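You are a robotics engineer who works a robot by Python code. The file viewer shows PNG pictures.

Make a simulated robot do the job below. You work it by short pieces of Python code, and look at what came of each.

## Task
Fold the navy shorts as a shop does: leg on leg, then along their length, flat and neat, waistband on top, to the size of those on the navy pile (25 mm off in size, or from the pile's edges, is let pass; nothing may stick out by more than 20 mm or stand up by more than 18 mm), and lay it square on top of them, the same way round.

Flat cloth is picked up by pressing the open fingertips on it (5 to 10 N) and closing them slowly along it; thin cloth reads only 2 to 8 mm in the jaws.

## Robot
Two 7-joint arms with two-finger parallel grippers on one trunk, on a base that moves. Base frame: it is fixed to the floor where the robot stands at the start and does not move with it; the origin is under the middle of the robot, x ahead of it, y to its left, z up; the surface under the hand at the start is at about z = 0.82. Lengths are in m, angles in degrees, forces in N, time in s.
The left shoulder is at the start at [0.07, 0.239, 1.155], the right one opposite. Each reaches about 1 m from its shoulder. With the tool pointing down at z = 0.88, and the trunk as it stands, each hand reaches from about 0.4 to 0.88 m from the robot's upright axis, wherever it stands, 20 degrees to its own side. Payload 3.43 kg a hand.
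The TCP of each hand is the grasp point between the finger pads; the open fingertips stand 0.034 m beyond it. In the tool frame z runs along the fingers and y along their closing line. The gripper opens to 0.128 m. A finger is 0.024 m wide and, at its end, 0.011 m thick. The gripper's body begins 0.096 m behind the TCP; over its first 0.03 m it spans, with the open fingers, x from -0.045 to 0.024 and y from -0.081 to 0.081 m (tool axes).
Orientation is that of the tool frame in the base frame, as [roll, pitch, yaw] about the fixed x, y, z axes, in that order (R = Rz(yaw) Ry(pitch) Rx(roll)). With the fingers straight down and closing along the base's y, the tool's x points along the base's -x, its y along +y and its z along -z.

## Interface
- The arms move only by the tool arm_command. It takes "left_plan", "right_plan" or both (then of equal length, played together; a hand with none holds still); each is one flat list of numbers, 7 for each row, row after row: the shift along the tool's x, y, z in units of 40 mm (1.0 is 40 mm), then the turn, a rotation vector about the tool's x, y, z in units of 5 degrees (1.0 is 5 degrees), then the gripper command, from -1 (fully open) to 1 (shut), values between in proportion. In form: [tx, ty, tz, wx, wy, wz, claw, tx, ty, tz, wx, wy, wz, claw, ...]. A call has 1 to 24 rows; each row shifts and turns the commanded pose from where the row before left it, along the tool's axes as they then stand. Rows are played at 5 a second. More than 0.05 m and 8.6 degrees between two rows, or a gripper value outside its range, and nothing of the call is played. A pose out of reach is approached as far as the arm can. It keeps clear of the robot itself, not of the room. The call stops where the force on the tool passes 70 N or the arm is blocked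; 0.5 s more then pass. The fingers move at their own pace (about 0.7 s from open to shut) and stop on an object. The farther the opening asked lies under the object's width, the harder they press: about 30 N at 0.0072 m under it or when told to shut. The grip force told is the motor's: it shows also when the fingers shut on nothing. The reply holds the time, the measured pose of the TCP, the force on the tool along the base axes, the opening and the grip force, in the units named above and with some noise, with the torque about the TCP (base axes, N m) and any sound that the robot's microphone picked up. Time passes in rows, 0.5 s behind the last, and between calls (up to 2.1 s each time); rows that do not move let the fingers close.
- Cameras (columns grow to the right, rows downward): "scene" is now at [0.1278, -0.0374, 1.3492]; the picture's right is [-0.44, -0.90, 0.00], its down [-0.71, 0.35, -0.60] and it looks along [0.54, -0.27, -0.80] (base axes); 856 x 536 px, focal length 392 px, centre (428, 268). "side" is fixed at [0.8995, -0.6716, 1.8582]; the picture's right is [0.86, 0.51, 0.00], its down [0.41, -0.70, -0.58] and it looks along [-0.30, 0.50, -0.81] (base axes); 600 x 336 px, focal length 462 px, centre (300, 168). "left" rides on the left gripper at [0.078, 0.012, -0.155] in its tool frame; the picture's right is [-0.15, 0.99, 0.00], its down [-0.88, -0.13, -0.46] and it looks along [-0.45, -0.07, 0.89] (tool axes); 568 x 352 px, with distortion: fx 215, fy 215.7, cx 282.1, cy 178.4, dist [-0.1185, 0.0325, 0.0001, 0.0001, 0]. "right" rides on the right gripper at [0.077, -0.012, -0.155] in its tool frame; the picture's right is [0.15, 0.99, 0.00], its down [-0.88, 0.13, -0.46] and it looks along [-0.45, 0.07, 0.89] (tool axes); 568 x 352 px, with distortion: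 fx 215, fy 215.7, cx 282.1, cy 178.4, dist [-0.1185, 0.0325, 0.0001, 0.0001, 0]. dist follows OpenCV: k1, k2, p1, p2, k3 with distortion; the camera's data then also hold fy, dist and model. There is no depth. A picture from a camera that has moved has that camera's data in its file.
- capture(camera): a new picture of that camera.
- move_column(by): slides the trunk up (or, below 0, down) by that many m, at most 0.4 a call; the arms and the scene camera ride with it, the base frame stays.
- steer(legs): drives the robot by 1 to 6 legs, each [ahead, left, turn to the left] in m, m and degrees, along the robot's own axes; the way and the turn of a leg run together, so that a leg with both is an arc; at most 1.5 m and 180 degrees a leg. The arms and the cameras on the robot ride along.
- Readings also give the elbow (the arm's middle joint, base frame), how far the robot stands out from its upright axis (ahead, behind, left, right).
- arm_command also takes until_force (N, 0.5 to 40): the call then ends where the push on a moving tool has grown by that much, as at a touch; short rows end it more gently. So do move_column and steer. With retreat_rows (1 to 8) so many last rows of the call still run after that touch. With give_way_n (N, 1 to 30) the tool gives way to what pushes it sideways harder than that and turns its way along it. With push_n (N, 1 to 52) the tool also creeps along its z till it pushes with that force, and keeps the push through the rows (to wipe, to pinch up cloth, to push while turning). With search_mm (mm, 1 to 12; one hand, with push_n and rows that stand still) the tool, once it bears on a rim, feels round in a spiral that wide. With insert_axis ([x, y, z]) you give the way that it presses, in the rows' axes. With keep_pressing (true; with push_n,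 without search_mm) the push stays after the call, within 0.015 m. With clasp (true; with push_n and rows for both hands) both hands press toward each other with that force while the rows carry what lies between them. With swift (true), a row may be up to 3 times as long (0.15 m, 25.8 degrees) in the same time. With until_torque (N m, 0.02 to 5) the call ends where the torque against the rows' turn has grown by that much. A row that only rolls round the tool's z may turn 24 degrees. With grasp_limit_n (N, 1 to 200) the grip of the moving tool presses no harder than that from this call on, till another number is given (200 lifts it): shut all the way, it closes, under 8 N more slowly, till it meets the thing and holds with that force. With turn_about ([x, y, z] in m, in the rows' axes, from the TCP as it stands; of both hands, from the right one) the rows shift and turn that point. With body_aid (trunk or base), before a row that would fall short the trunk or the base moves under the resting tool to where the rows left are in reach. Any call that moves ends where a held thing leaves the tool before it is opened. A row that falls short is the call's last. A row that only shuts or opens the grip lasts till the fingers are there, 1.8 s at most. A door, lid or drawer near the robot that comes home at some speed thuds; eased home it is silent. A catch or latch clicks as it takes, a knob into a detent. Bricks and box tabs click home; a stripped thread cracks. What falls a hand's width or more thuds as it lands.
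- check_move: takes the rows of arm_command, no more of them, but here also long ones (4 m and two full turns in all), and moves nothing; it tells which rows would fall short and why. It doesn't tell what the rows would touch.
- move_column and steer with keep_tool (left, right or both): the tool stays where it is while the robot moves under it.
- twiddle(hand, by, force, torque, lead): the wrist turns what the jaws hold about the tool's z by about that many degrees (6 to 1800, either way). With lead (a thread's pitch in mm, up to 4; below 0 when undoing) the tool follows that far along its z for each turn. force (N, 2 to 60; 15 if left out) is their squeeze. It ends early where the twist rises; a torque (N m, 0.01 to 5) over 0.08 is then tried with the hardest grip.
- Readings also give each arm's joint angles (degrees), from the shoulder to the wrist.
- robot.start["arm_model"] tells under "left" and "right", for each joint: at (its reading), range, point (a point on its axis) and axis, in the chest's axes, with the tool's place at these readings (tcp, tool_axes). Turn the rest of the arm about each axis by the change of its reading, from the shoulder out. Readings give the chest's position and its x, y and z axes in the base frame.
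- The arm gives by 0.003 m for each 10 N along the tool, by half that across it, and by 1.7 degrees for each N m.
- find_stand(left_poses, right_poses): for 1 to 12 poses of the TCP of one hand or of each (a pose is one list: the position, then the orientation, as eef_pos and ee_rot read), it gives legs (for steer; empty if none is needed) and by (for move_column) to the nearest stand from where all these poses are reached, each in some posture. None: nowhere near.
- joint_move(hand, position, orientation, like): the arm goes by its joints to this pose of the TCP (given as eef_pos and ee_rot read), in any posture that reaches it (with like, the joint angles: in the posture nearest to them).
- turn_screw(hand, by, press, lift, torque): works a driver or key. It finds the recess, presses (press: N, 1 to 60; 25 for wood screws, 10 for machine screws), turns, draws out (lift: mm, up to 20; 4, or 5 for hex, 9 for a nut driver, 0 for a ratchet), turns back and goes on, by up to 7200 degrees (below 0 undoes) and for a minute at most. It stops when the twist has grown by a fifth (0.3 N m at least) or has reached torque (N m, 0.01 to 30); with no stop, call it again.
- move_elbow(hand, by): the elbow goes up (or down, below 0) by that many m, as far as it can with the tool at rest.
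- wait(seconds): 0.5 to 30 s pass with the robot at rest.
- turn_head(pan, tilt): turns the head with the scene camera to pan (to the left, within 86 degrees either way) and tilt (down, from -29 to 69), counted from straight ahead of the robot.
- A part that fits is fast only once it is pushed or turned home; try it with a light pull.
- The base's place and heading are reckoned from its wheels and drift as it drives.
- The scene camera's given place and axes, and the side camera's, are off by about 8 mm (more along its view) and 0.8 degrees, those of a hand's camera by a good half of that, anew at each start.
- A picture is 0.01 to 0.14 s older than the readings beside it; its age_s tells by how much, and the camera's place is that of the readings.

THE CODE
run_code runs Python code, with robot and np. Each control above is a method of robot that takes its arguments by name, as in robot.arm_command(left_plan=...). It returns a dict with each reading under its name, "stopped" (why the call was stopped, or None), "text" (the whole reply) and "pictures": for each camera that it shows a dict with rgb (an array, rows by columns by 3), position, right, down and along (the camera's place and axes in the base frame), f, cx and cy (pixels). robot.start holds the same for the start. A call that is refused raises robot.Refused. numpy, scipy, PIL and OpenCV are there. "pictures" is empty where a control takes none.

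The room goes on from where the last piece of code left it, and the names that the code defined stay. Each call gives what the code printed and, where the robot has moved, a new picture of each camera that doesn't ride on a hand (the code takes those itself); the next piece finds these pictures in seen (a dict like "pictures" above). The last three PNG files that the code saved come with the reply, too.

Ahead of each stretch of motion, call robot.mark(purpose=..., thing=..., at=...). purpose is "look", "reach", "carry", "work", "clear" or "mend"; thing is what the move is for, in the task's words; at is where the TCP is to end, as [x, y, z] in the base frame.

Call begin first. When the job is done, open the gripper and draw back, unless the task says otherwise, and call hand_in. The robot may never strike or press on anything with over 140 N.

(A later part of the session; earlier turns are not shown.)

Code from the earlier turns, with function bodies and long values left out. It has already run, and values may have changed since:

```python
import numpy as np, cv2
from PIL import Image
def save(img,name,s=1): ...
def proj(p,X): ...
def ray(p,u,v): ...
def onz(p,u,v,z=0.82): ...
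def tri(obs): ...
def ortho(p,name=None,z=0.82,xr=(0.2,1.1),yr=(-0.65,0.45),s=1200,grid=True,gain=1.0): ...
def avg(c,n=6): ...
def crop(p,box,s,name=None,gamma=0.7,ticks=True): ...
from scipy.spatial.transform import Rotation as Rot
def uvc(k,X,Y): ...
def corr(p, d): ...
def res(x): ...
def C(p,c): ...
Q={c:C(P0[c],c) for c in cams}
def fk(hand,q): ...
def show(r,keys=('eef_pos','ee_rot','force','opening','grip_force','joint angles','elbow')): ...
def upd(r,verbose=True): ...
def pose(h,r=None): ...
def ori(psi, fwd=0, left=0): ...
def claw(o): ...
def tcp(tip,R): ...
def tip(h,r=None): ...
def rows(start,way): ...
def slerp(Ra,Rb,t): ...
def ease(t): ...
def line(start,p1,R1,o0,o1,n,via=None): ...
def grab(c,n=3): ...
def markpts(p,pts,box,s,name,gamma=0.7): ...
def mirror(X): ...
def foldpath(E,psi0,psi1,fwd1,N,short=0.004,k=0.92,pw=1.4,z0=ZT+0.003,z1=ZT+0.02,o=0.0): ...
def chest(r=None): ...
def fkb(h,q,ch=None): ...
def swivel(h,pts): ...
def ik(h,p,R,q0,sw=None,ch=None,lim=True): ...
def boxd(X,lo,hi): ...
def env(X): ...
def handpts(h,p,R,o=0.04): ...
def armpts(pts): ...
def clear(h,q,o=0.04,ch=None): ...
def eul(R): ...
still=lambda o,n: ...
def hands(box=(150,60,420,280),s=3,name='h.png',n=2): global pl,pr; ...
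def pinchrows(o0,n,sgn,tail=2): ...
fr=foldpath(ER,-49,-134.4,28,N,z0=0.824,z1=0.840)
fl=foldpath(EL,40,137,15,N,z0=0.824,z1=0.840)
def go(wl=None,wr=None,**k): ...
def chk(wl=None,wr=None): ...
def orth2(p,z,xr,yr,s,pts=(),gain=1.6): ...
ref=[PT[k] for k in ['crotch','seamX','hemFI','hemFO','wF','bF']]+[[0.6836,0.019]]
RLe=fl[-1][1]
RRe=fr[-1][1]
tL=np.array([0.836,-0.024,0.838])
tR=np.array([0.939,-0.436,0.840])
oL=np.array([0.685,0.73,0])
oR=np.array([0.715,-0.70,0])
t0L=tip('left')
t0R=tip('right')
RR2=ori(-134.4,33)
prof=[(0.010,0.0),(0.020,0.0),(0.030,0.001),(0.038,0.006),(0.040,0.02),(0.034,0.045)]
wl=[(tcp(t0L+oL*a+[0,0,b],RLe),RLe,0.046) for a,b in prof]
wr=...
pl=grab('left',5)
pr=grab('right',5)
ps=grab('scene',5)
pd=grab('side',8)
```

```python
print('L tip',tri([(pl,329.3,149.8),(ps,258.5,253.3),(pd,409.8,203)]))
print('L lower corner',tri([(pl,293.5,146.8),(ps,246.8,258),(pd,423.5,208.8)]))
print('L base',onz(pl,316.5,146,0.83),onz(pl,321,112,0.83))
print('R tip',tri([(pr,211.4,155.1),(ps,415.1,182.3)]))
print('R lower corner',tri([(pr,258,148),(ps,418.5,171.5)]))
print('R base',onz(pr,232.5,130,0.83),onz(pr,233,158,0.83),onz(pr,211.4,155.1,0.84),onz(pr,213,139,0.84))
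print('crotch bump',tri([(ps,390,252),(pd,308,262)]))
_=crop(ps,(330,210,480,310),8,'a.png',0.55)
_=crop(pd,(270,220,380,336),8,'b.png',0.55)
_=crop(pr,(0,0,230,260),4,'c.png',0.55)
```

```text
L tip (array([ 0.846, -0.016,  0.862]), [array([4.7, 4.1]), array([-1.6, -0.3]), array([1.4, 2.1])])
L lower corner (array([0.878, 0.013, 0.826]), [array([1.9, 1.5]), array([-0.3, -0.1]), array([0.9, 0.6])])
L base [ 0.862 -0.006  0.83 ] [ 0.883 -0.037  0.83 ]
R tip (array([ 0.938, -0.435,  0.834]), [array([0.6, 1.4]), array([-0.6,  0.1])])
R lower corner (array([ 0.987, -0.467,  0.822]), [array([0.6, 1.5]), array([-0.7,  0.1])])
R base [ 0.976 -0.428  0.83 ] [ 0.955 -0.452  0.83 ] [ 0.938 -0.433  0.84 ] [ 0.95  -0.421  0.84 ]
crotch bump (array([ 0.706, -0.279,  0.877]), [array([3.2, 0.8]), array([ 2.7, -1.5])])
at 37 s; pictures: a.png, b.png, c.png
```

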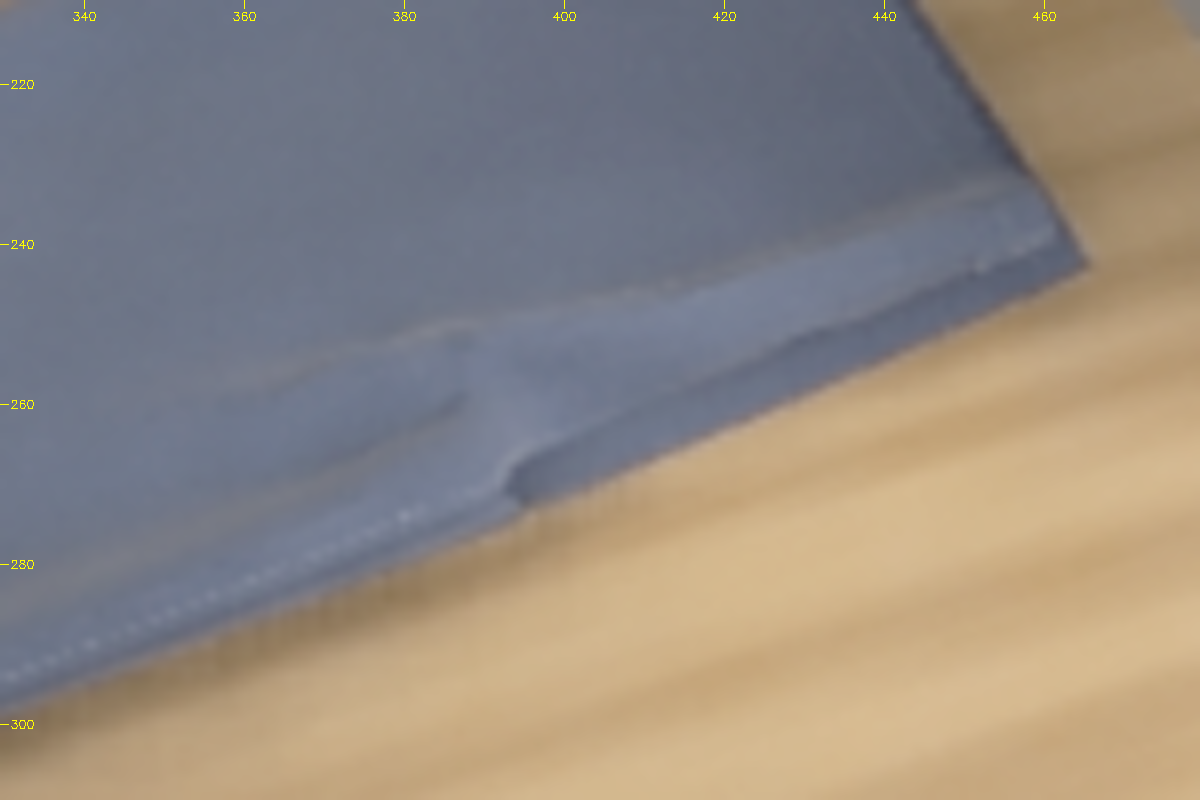

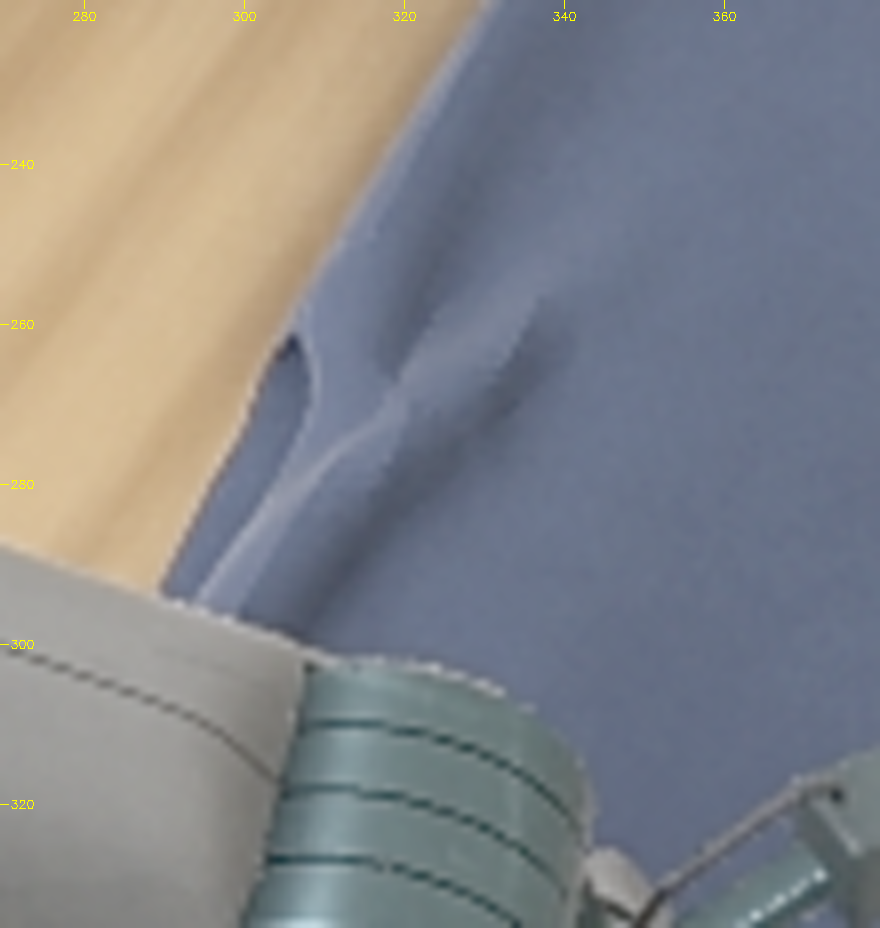

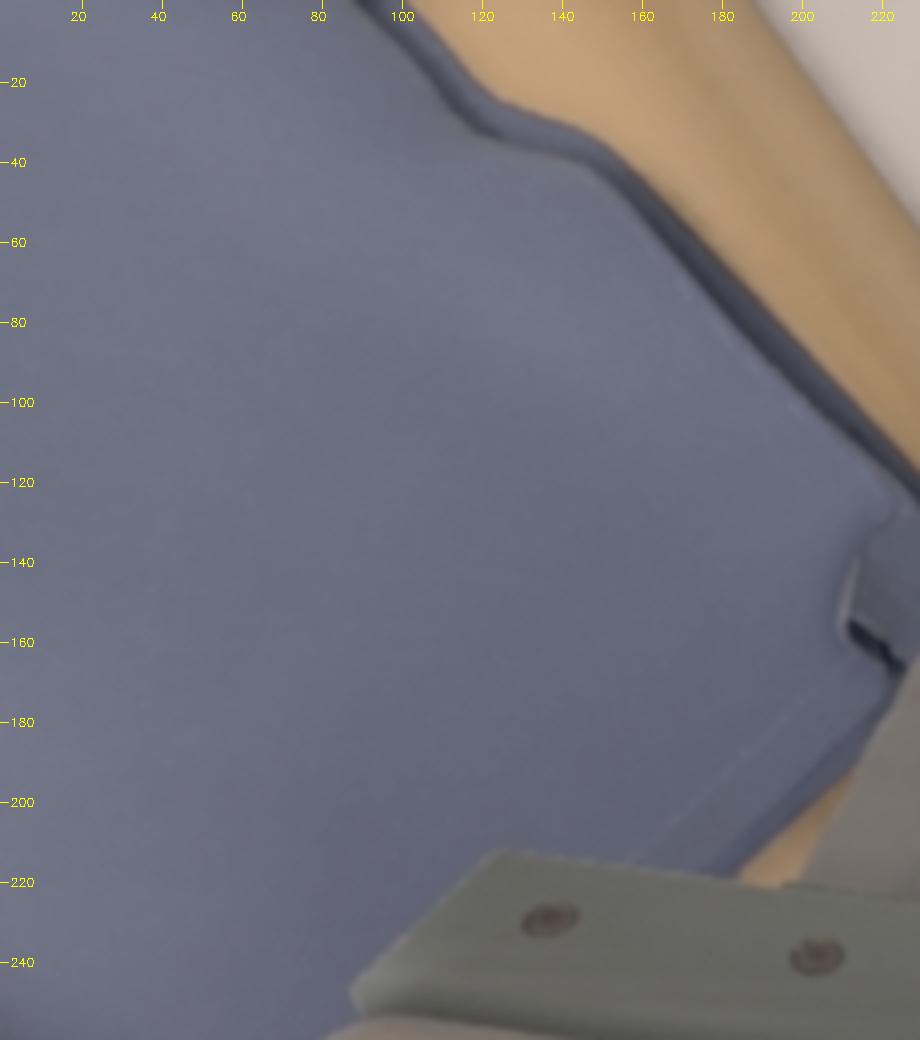

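```python
def mkch(x,y,hd,z):
    A=Rot.from_euler('z',hd,degrees=True).as_matrix(); return (np.array([x,y,z])+A@np.array([0.008,-0.005,0]),A)
def elbow_geo(h,p_,R_,sw,ch):
    c,A=ch; s=c+A@np.array([0.0654,0.24 if h=='left' else -0.238,0]); w=p_-R_.apply([0,0,0.236])
    d=np.linalg.norm(w-s); a=(w-s)/d
    if d>0.76 or d<0.33: return None,d
    l1,l2=0.43,0.338; t=(l1*l1-l2*l2+d*d)/(2*d); rr=np.sqrt(max(l1*l1-t*t,0))
    up=np.array([0,0,1.])-a[2]*a; up/=np.linalg.norm(up); out=np.cross(up,a)*(1 if h=='left' else -1)
    e=s+a*t+rr*(np.cos(np.radians(sw))*up+np.sin(np.radians(sw))*out)
    return np.r_[np.linspace(s,e,7),np.linspace(e,w,8),np.linspace(w,p_-R_.apply([0,0,0.13]),3)],d
def evalst(ch,pairs,swl=70,swr=85):
    o=[]
    for (pL_,RL_),(pR_,RR_) in pairs:
        a,dl=elbow_geo('left',pL_,RL_,swl,ch); b,dr=elbow_geo('right',pR_,RR_,swr,ch)
        if a is None or b is None: o.append((round(dl,2),round(dr,2),-1,-1,-1)); continue
        aa=np.linalg.norm(a[:,None]-b[None],axis=-1).min()-0.11
        o.append((round(dl,2),round(dr,2),round(aa,3),round(env(a)['left'].min()-0.08,3),round(env(b)['cab'].min()-0.06,3)))
    return o
V=ori(0); T45=ori(0,0,45)
pick=((tcp([0.72,-0.258,0.826],V),V),(tcp([0.915,-0.264,0.826],V),V))
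lift=((tcp([0.68,-0.2,1.13],V),V),(tcp([0.875,-0.2,1.13],V),V))
lay0=((tcp([0.46,0.355,1.13],T45),T45),(tcp([0.655,0.355,1.13],T45),T45))
lay1=((tcp([0.46,0.10,0.865],T45),T45),(tcp([0.655,0.10,0.865],T45),T45))
res_=[]
for x in np.arange(0.05,0.28,0.03):
  for y in np.arange(-0.3,0.01,0.03):
    for hd in range(0,61,5):
      for z in [1.155,1.235,1.315]:
        o=evalst(mkch(x,y,hd,z),[pick,lift,lay0,lay1])
        sc=[min(min(v[2:]),0.77-max(v[:2])) for v in o]
        res_.append((min(sc),min(sc[:2]),min(sc[2:]),round(x,2),round(y,2),hd,z,o))
for k in range(3):
    print('best',['all','pick','lay'][k])
    for v in sorted(res_,key=lambda v:-v[k])[:6]: print('  ',np.round(v[:7],3),[tuple(map(float,t)) for t in v[7]])
```

```text
best all
   [ 0.036  0.036  0.036  0.11  -0.3   40.     1.155] [(0.73, 0.62, 0.059, 0.391, 0.036), (0.72, 0.65, 0.063, 0.339, 0.098), (0.53, 0.71, 0.085, 0.036, 0.243), (0.46, 0.49, 0.085, 0.122, 0.161)]
   [ 0.03   0.03   0.03   0.08  -0.3   35.     1.155] [(0.74, 0.67, 0.047, 0.393, 0.06), (0.73, 0.69, 0.049, 0.35, 0.124), (0.54, 0.74, 0.079, 0.033, 0.262), (0.47, 0.53, 0.085, 0.123, 0.153)]
   [ 0.026  0.041  0.026  0.11  -0.3   35.     1.155] [(0.71, 0.64, 0.057, 0.367, 0.041), (0.7, 0.67, 0.06, 0.316, 0.104), (0.51, 0.73, 0.084, 0.026, 0.24), (0.44, 0.51, 0.085, 0.115, 0.151)]
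   [ 0.026  0.027  0.026  0.14  -0.3   45.     1.235] [(0.73, 0.59, 0.068, 0.393, 0.027), (0.69, 0.58, 0.075, 0.307, 0.068), (0.51, 0.66, 0.085, 0.026, 0.228), (0.47, 0.47, 0.085, 0.129, 0.178)]
   [ 0.026  0.026  0.039  0.14  -0.3   50.     1.235] [(0.74, 0.58, 0.069, 0.421, 0.026), (0.7, 0.56, 0.076, 0.327, 0.067), (0.53, 0.64, 0.085, 0.039, 0.239), (0.49, 0.45, 0.085, 0.138, 0.191)]
   [ 0.025  0.025  0.03   0.14  -0.27  50.     1.155] [(0.74, 0.56, 0.066, 0.391, 0.025), (0.73, 0.58, 0.072, 0.347, 0.082), (0.53, 0.63, 0.085, 0.03, 0.264), (0.46, 0.41, 0.085, 0.122, 0.194)]
best pick
   [-0.043  0.057 -0.043  0.14  -0.27  30.     1.315] [(0.71, 0.65, 0.057, 0.352, 0.058), (0.62, 0.61, 0.071, 0.245, 0.074), (0.42, 0.69, 0.085, -0.043, 0.235), (0.46, 0.55, 0.085, 0.119, 0.165)]
   [-0.061  0.057 -0.061  0.17  -0.27  20.     1.315] [(0.65, 0.67, 0.058, 0.307, 0.057), (0.56, 0.62, 0.071, 0.212, 0.074), (0.36, 0.72, 0.085, -0.061, 0.22), (0.4, 0.57, 0.084, 0.112, 0.15)]
   [-0.102  0.057 -0.102  0.17  -0.21  25.     1.315] [(0.69, 0.63, 0.058, 0.291, 0.057), (0.6, 0.58, 0.072, 0.212, 0.072), (0.35, 0.65, 0.085, -0.102, 0.258), (0.43, 0.51, 0.082, 0.12, 0.188)]
   [-1.     0.057 -1.     0.23  -0.21   5.     1.315] [(0.57, 0.66, 0.057, 0.276, 0.058), (0.47, 0.61, 0.071, 0.183, 0.074), (0.22, 0.69, -1.0, -1.0, -1.0), (0.34, 0.55, 0.04, 0.173, 0.164)]
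   [-1.     0.057 -1.     0.23  -0.15  10.     1.315] [(0.62, 0.62, 0.057, 0.228, 0.058), (0.52, 0.57, 0.072, 0.182, 0.073), (0.21, 0.62, -1.0, -1.0, -1.0), (0.38, 0.5, 0.042, 0.187, 0.19)]
   [-1.     0.057 -1.     0.23  -0.12  15.     1.315] [(0.65, 0.6, 0.057, 0.197, 0.058), (0.55, 0.54, 0.072, 0.182, 0.072), (0.22, 0.58, -1.0, -1.0, -1.0), (0.4, 0.46, 0.049, 0.179, 0.192)]
best lay
   [-1.    -1.     0.079  0.05  -0.3   55.     1.155] [(0.84, 0.64, -1.0, -1.0, -1.0), (0.82, 0.66, -1.0, -1.0, -1.0), (0.64, 0.67, 0.085, 0.079, 0.297), (0.57, 0.47, 0.085, 0.18, 0.167)]
   [-1.    -1.     0.079  0.05  -0.3   55.     1.235] [(0.85, 0.65, -1.0, -1.0, -1.0), (0.8, 0.63, -1.0, -1.0, -1.0), (0.63, 0.66, 0.085, 0.079, 0.296), (0.59, 0.5, 0.085, 0.189, 0.172)]
   [-1.    -1.     0.079  0.05  -0.3   55.     1.315] [(0.86, 0.67, -1.0, -1.0, -1.0), (0.79, 0.62, -1.0, -1.0, -1.0), (0.62, 0.65, 0.085, 0.079, 0.295), (0.62, 0.53, 0.085, 0.206, 0.18)]
   [-1.    -1.     0.079  0.05  -0.3   60.     1.155] [(0.85, 0.63, -1.0, -1.0, -1.0), (0.84, 0.65, -1.0, -1.0, -1.0), (0.66, 0.65, 0.085, 0.079, 0.308), (0.59, 0.46, 0.085, 0.194, 0.168)]
   [-1.    -1.     0.079  0.05  -0.3   60.     1.235] [(0.86, 0.64, -1.0, -1.0, -1.0), (0.82, 0.62, -1.0, -1.0, -1.0), (0.65, 0.64, 0.085, 0.079, 0.307), (0.6, 0.48, 0.085, 0.204, 0.172)]
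   [-1.    -1.     0.079  0.05  -0.3   60.     1.315] [(0.88, 0.66, -1.0, -1.0, -1.0), (0.81, 0.61, -1.0, -1.0, -1.0), (0.64, 0.63, 0.085, 0.079, 0.307), (0.63, 0.52, 0.085, 0.222, 0.18)]
at 37 s; pictures: none, as the robot has not moved
```

```python
def fingerpose(xy,zlow,R,o,side):
    # TCP such that the pad edge of the finger on tool-y side `side` is over xy and its lowest corner at zlow
    e=R.apply([0,side*o/2,0.034]); cs=R.apply([[a,side*(o/2+b),0.034] for a in(-.012,.012) for b in(0,.009)])
    return np.array([xy[0]-e[0],xy[1]-e[1],zlow-cs[:,2].min()])
RLs=ori(125,10); RRs=ori(-105,33)
aL=np.array([0.8315,-0.024]); bL=np.array([0.872,0.003]); aR=np.array([0.922,-0.421]); bR=np.array([0.972,-0.463])
zl=0.8315; zr=0.8305
sL=fingerpose(aL,zl,RLs,0.046,1); sR=fingerpose(aR,zr,RRs,0.03,-1)
wl=line(pose('left'),sL,RLs,0.046,0.046,7,via=sL+[-0.003,-0.002,0.07]); wr=line(pose('right'),sR,RRs,0.046,0.03,7,via=sR+[-0.003,0.002,0.06])
wl+=[(fingerpose(aL+(bL-aL)*t,zl,RLs,0.046,1),RLs,0.046) for t in np.linspace(0,1,8)[1:]]
wr+=[(fingerpose(aR+(bR-aR)*t,zr,RRs,0.03,-1),RRs,0.03) for t in np.linspace(0,1,8)[1:]]
print({k:round(float(v.min()),3) for k,v in env(handpts('right',wr[-1][0],RRs.as_matrix(),0.03)).items()})
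robot.mark(purpose='mend',thing='smooth the dog-eared corners of the navy shorts',at=[float(x) for x in wr[-1][0]])
if chk(wl,wr): r=go(wl,wr)
hands((200,90,370,220),5)
```

```text
{'cab': 0.114, 'counter': 0.056, 'back': 0.02, 'left': 0.75}
every row is in reach
t 39.9 stopped: None
  left {'eef_pos': [0.885, 0.0164, 0.8708], 'ee_rot': [-171.7, -5.8, -55.6], 'force': [0.0, 0.6, 0.0], 'opening': 0.0455, 'grip_force': 0.2, 'joint angles': [80.0, 4.7, -111.8, 40.3, -85.9, 59.4, -16.7], 'elbow': [0.563, 0.173, 1.229]}
  right {'eef_pos': [0.9664, -0.4658, 0.8734], 'ee_rot': [148.1, -8.1, 77.5], 'force': [0.1, -0.5, 0.6], 'opening': 0.0315, 'grip_force': 0.1, 'joint angles': [70.4, 28.1, -87.9, 36.6, -102.2, 39.3, -61.8], 'elbow': [0.513, -0.483, 1.184]}
  base [0.0693, -0.0668, -0.0] chest [0.079, -0.0723, 1.3148] out [0.94, 0.3, 0.33, 0.48]
at 40 s; pictures: scene, side, h.png
```

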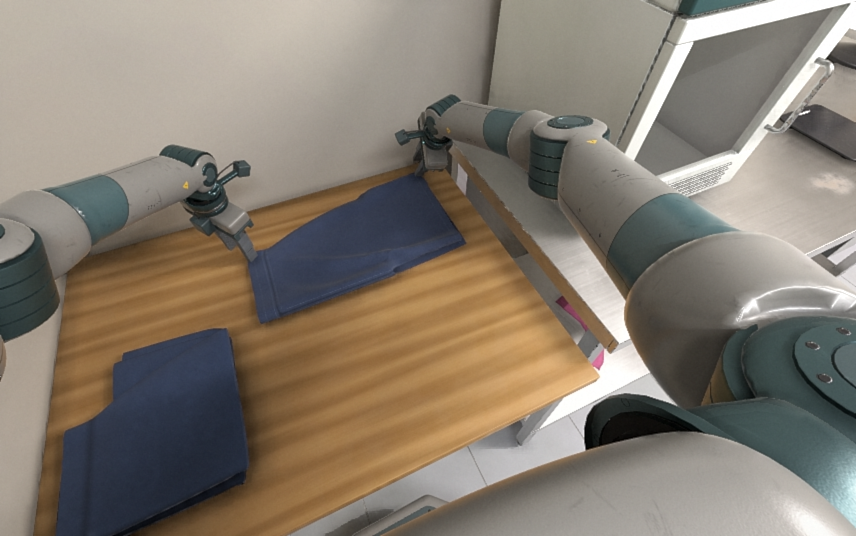

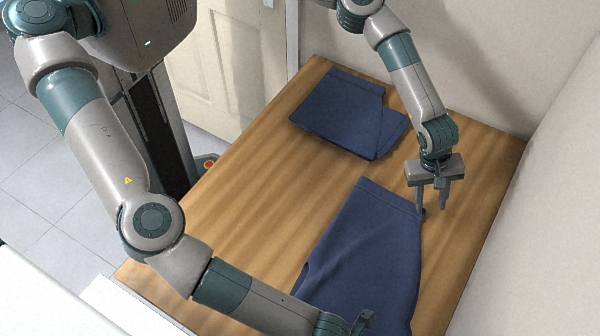

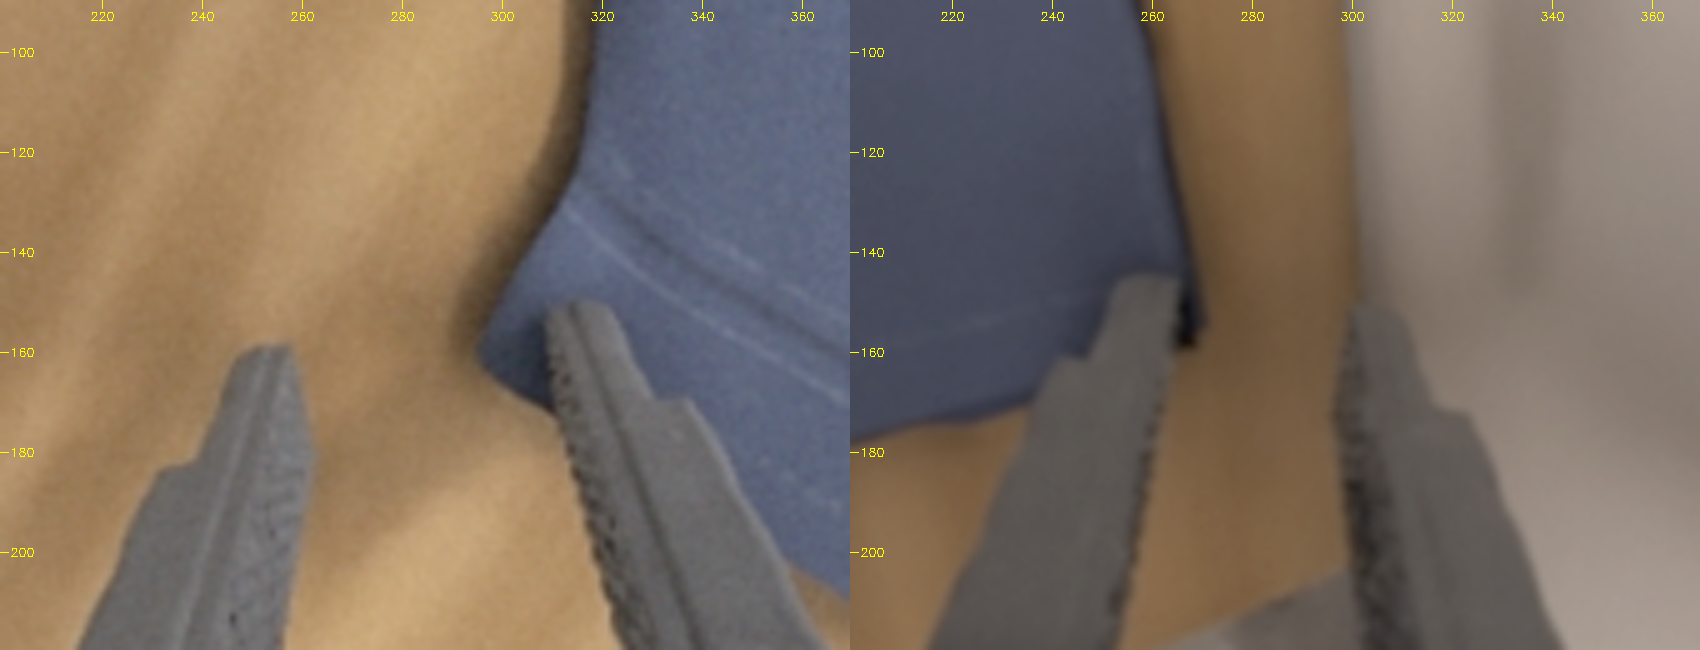

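```python
(p0L,R0L),(p0R,R0R)=pose('left'),pose('right')
wl=[(p0L+[0,0,-d],R0L,0.046) for d in (0.003,0.005,0.007,0.009)]; wr=[(p0R+[0,0,-d],R0R,0.031) for d in (0.003,0.005,0.007,0.009)]
r=go(wl,wr,until_force=6)
print(tip('left'),tip('right'))
robot.mark(purpose='clear',thing='navy shorts',at=[0.88,-0.42,0.97])
eL=np.array([0.83,-0.02,0.97]); eR=np.array([0.88,-0.42,0.97])
wl=line(pose('left'),eL,ori(85,5),0.046,0.06,9,via=pose('left')[0]+[0,0,0.08]); wr=line(pose('right'),eR,ori(-65,18),0.031,0.06,9,via=pose('right')[0]+[-0.01,0,0.08])
if chk(wl,wr): r=go(wl,wr)
hands((100,0,470,290),2)
ps=grab('scene',4); pd=grab('side',6)
Image.fromarray(orth2(ps,0.83,(0.6,1.05),(-0.55,0.1),2000,ref)).save('c.png')
Image.fromarray(np.hstack([ortho(Q['right'],None,0.25,(-0.4,0.6),(-0.7,0.5),700),ortho(Q['side'],None,0.25,(-0.4,0.6),(-0.7,0.5),700)])).save('a.png')
```

```text
t 41.5 stopped: stopped in row 4 (right hand): the force on the tool changed by as much as was asked; the commanded pose now lies on the row's line, as far along as the tool got
  left {'eef_pos': [0.8855, 0.0166, 0.865], 'ee_rot': [-171.8, -5.8, -55.5], 'force': [0.8, 0.1, 2.4], 'opening': 0.0454, 'grip_force': 0.1, 'joint angles': [79.2, 4.0, -111.6, 38.4, -85.6, 59.3, -17.8], 'elbow': [0.562, 0.168, 1.223]}
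  right {'eef_pos': [0.9662, -0.4658, 0.8682], 'ee_rot': [148.0, -8.2, 77.5], 'force': [1.0, -1.0, 5.2], 'opening': 0.0311, 'grip_force': 0.2, 'joint angles': [69.9, 27.4, -87.6, 35.2, -101.7, 38.8, -62.8], 'elbow': [0.513, -0.479, 1.18]}
  base [0.0693, -0.0668, -0.0] chest [0.0781, -0.0721, 1.3148] out [0.94, 0.3, 0.32, 0.48]
[0.891 0.017 0.832] [ 0.985 -0.466  0.84 ]
every row is in reach
t 44.3 stopped: None
  left {'eef_pos': [0.8288, -0.02, 0.9693], 'ee_rot': [-175.0, 0.7, -95.1], 'force': [0.9, 0.2, 0.3], 'opening': 0.0594, 'grip_force': 0.1, 'joint angles': [89.8, 9.4, -109.7, 60.9, -84.7, 69.5, -43.6], 'elbow': [0.57, 0.208, 1.303]}
  right {'eef_pos': [0.8788, -0.4195, 0.9698], 'ee_rot': [163.7, 7.5, 114.0], 'force': [0.8, -0.7, 0.5], 'opening': 0.061, 'grip_force': 0.1, 'joint angles': [81.8, 38.1, -93.8, 66.6, -102.2, 63.7, -83.1], 'elbow': [0.495, -0.549, 1.262]}
  base [0.0693, -0.0668, -0.0] chest [0.0788, -0.0724, 1.3148] out [0.86, 0.3, 0.36, 0.55]
at 44 s; pictures: scene, side, h.png, c.png, a.png
```

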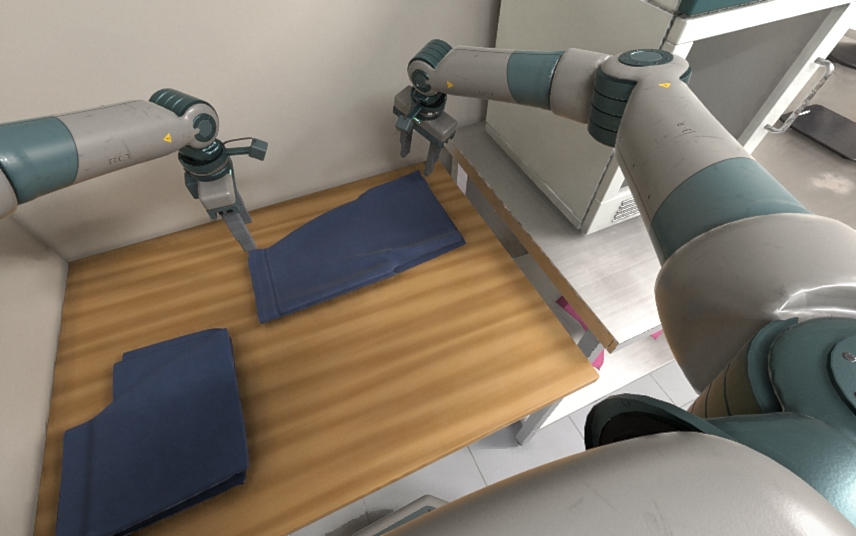

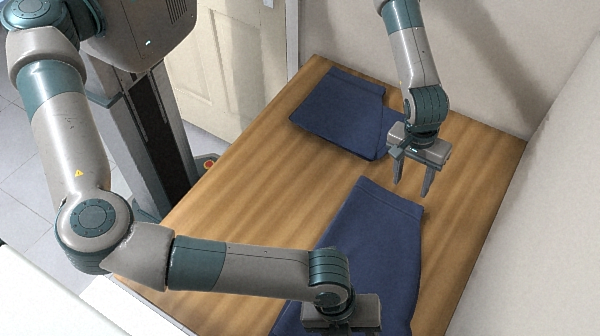

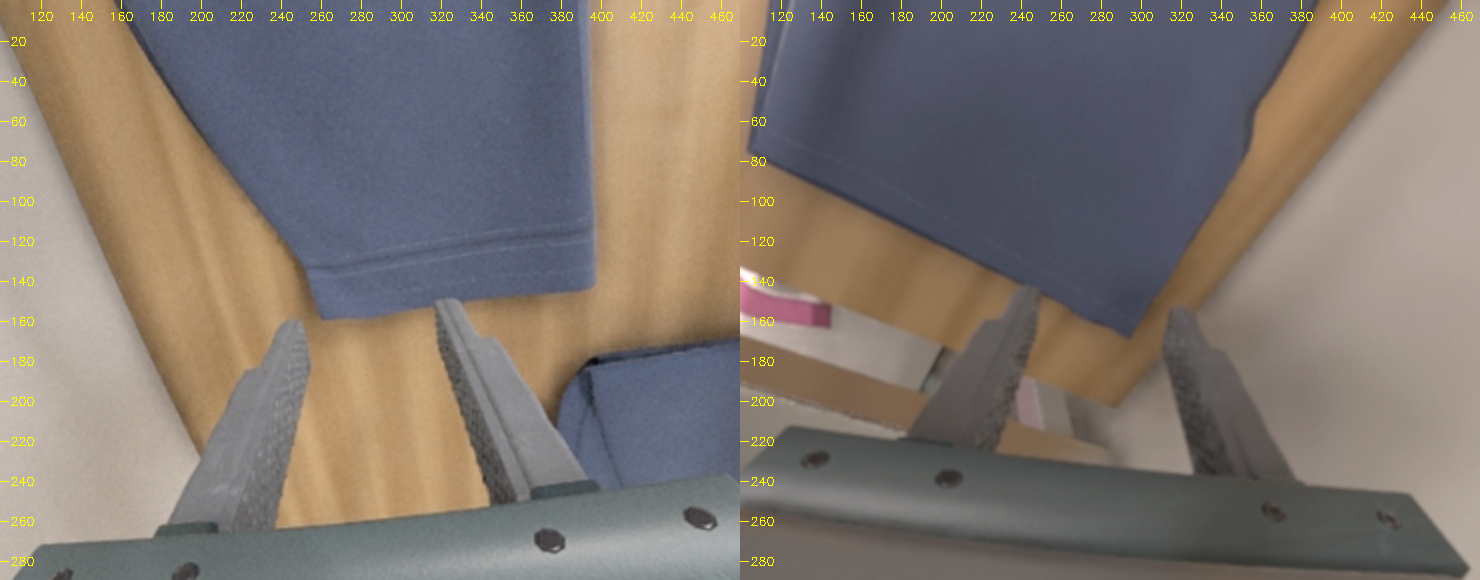

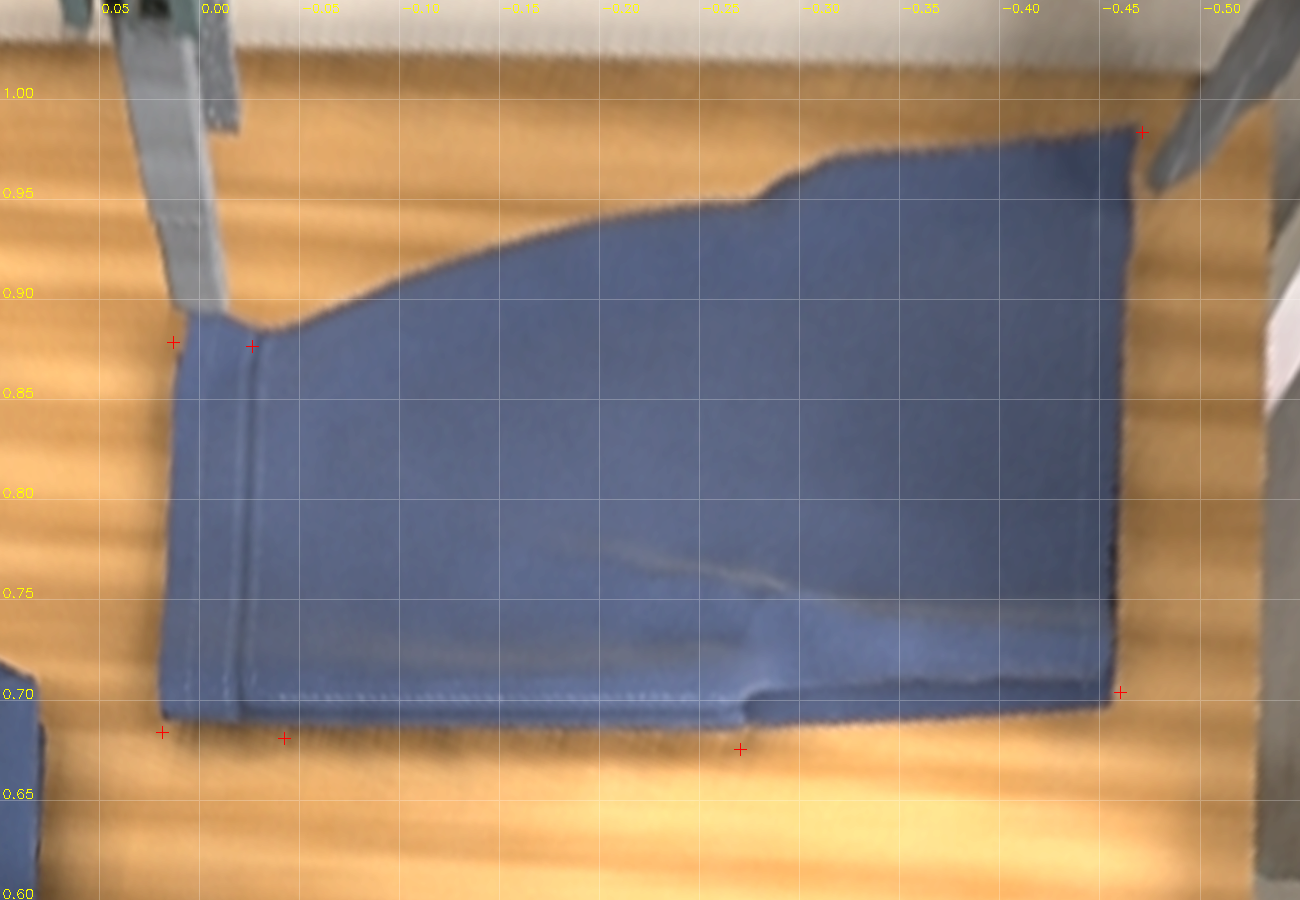

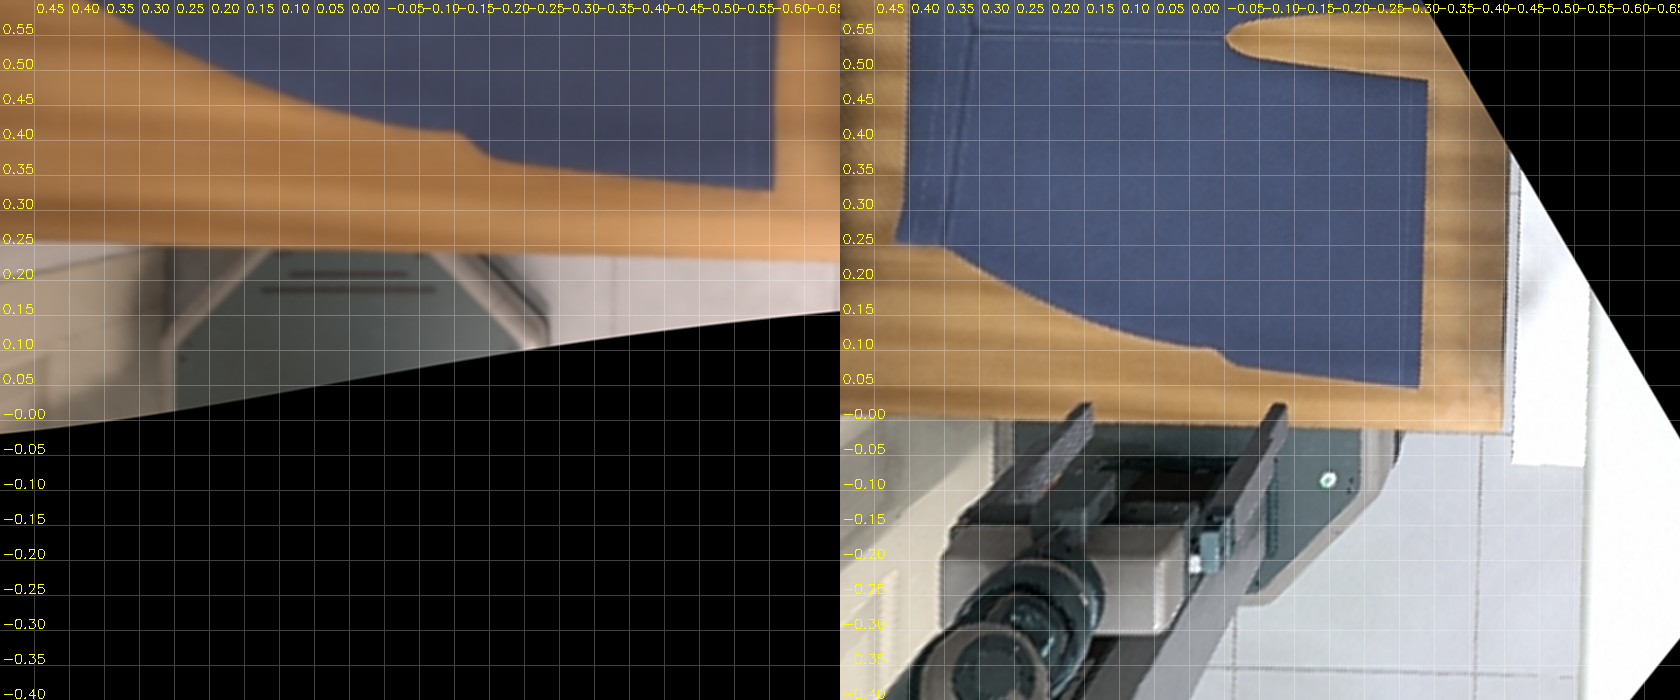

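```python
pl=grab('left',5); pr=grab('right',5); ps=grab('scene',5); pd=grab('side',8)
Image.fromarray(np.hstack([crop(pl,(230,100,410,180),5,gamma=.6),crop(ps,(230,240,310,320),5,gamma=.6),crop(pd,(350,160,430,240),5,gamma=.6)])).save('a.png')
_=crop(pr,(70,0,250,150),7,'b.png',0.55)
Image.fromarray(np.hstack([crop(ps,(350,215,480,295),7,gamma=.55),crop(pd,(260,256,340,336),7,gamma=.55)])).save('c.png')
```

```text
at 44 s; pictures: a.png, b.png, c.png
```

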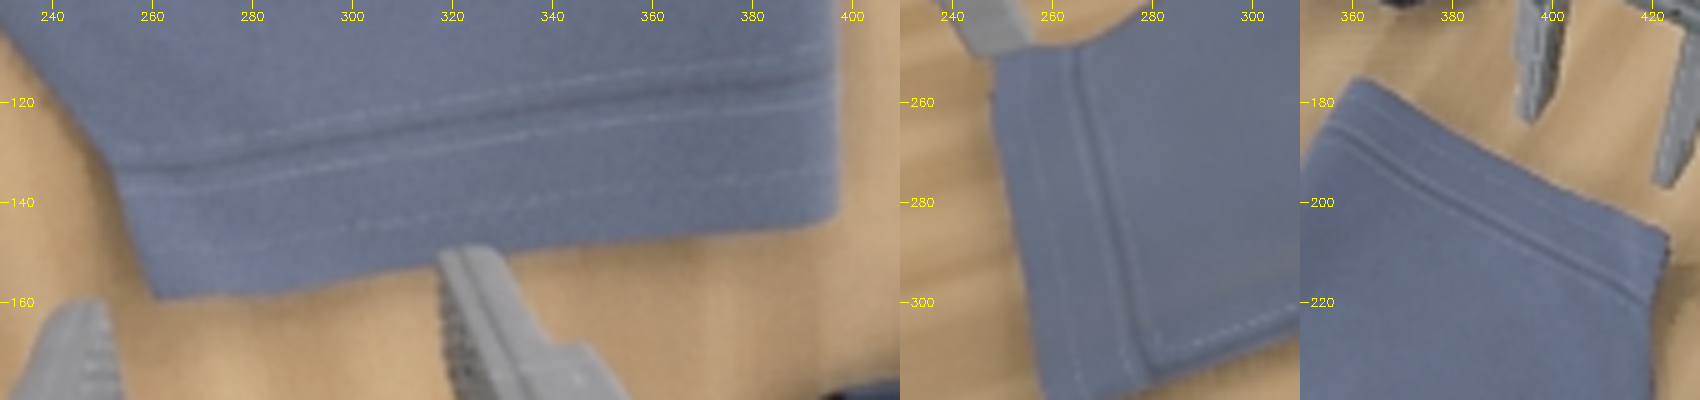

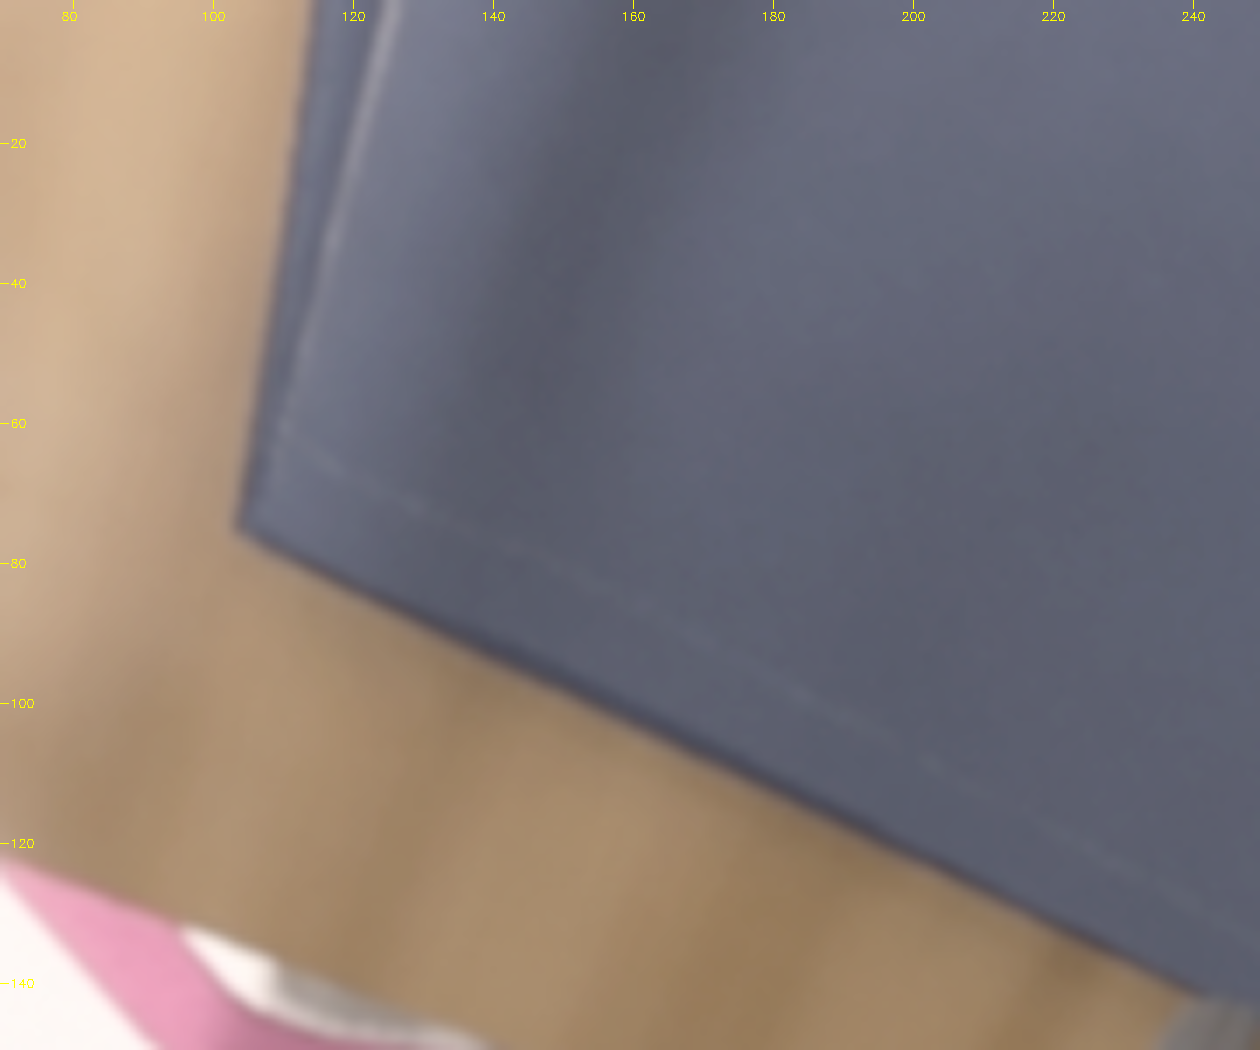

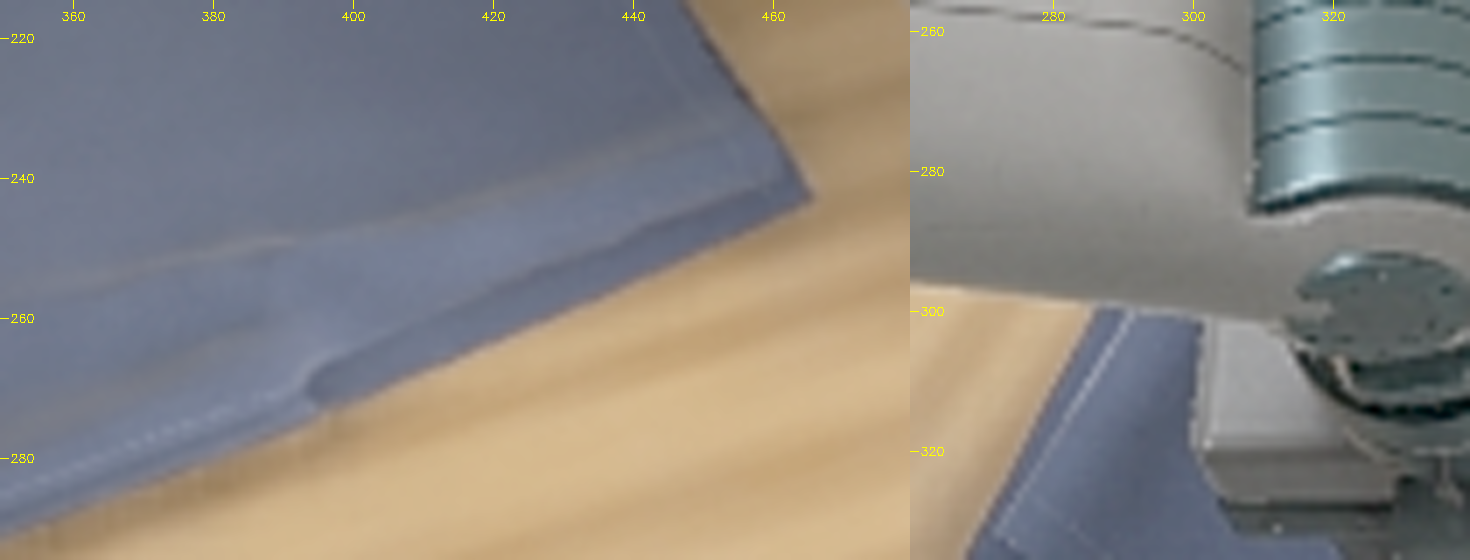

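```python
print('waist far',tri([(pl,261,159.3),(pd,423.4,206.5),(ps,248.5,250)]))
print('waist near',tri([(pl,397,143),(pd,361,175),(ps,258,323)]))
print('hem inner',tri([(pr,103,74.5),(ps,465.7,243)]))
print('hem outer',tri([(pr,294.5,168),(ps,419,169)]))
print('crotch',tri([(ps,393,270),(pd,306.5,262)]))
def fulleval(ch,pairs,sws=((55,70),(70,85),(85,100))):
    for nm,((pL_,RL_),(pR_,RR_)) in pairs.items():
        for swl,swr in sws:
            qa,ea,pa=ik('left',pL_,RL_,np.array([90,15,-115,90,-90,60,-80.]),swl,ch); qb,eb,pb=ik('right',pR_,RR_,np.array([85,50,-90,80,-90,70,-100.]),swr,ch)
            a=armpts(pa); b=armpts(pb)
            print(f'{nm:5s}',qa.round(),round(ea,1),qb.round(),round(eb,1),'arm-arm',round(np.linalg.norm(a[:,None]-b[None],axis=-1).min()-.11,3),'wall',round(env(a)['left'].min()-.078,3),'cab',round(env(b)['cab'].min()-.06,3))
T35=ori(0,0,35); T58=ori(0,0,58)
pick=((tcp([0.72,-0.258,0.826],V),V),(tcp([0.922,-0.264,0.826],V),V))
lift=((tcp([0.70,-0.22,1.13],V),V),(tcp([0.902,-0.225,1.13],V),V))
lay0=((tcp([0.46,0.345,1.12],T35),T35),(tcp([0.662,0.341,1.12],T35),T35))
lay1=((tcp([0.46,0.108,0.865],T58),T58),(tcp([0.662,0.104,0.865],T58),T58))
print('A'); fulleval(mkch(0.15,-0.22,22,1.315),dict(pick=pick,lift=lift))
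print('B'); fulleval(mkch(0.05,-0.28,50,1.315),dict(lay0=lay0,lay1=lay1))
```

```text
waist far (array([0.874, 0.001, 0.853]), [array([ 1. , -0.4]), array([0.1, 0.4]), array([-0.5, -0.4])])
waist near (array([0.692, 0.022, 0.832]), [array([0.4, 0.3]), array([0.1, 0.2]), array([ 0.1, -0. ])])
hem inner (array([ 0.705, -0.46 ,  0.819]), [array([-0. ,  0.1]), array([-0.,  0.])])
hem outer (array([ 0.972, -0.462,  0.843]), [array([-1. ,  1.2]), array([-0.8,  0.3])])
crotch (array([ 0.692, -0.271,  0.838]), [array([0.4, 0.1]), array([ 0.4, -0.2])])
A
pick  [  87.  -23. -127.   65.  -76.   56. -117.] 12.0 [  81.   36. -111.   69.  -87.   63. -124.] 0.0 arm-arm 0.067 wall 0.301 cab 0.091
pick  [  81.  -22. -119.   62.  -85.   64. -117.] 0.0 [  72.   37.  -93.   69.  -99.   72. -125.] 0.0 arm-arm 0.054 wall 0.301 cab 0.077
pick  [  75.  -19. -108.   62.  -97.   72. -117.] 0.0 [  63.   37.  -74.   69. -110.   81. -127.] 0.0 arm-arm 0.046 wall 0.301 cab 0.075
lift  [ 116.  -12. -109.   81.  -59.   72. -118.] 0.0 [ 112.   36. -116.   80.  -70.   81. -119.] 0.0 arm-arm 0.06 wall 0.266 cab 0.083
lift  [ 108.  -10.  -99.   81.  -70.   81. -114.] 0.0 [ 101.   39.  -97.   80.  -81.   92. -117.] 0.0 arm-arm 0.064 wall 0.244 cab 0.074
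lift  [  99.  -10.  -88.   81.  -81.   92. -111.] 0.0 [  91.   38.  -78.   80.  -91.  103. -116.] 0.0 arm-arm 0.066 wall 0.235 cab 0.078
B
lay0  [ 112.    8. -121.   87.  -98.   80. -153.] 0.0 [ 102.   20. -111.   65.  -73.   45.  -89.] 0.0 arm-arm 0.092 wall 0.072 cab 0.305
lay0  [ 104.   11. -108.   87. -107.   91. -155.] 0.0 [ 94.  22. -95.  65. -87.  54. -87.] 0.0 arm-arm 0.092 wall 0.046 cab 0.303
lay0  [  95.   13.  -94.   87. -117.  101. -159.] 0.0 [ 87.  22. -79.  65. -99.  63. -87.] 0.0 arm-arm 0.092 wall 0.033 cab 0.304
lay1  [  81.  -23. -134.   83. -120.  102. -112.] 14.1 [  67.   54. -108.   99.  -23.  -11. -172.] 0.0 arm-arm 0.098 wall 0.229 cab 0.185
lay1  [  76.  -21. -128.   81. -127.  108. -116.] 0.0 [  50.   55.  -83.   99. -149.   13.  -55.] 0.0 arm-arm 0.092 wall 0.222 cab 0.151
lay1  [  69.  -16. -119.   81. -139.  115. -124.] 3.7 [  34.   52.  -59.   99. -126.   21.  -87.] 0.0 arm-arm 0.091 wall 0.208 cab 0.132
at 44 s; pictures: none, as the robot has not moved
```

```python
old=(pl,pr,ps,pd)
r=upd(robot.wait(seconds=3),False)
pl=grab('left',5); pr=grab('right',5); ps=grab('scene',5); pd=grab('side',8)
def strip(l,r_,s_,d_): return np.hstack([crop(l,(235,120,295,180),6,gamma=.6),crop(r_,(260,120,320,180),6,gamma=.6),crop(s_,(235,235,295,295),6,gamma=.6),crop(s_,(385,155,445,215),6,gamma=.6),crop(d_,(385,180,445,240),6,gamma=.6)])
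Image.fromarray(np.vstack([strip(*old),strip(pl,pr,ps,pd)])).save('a.png')
```

```text
at 47 s; pictures: scene, side, a.png
```

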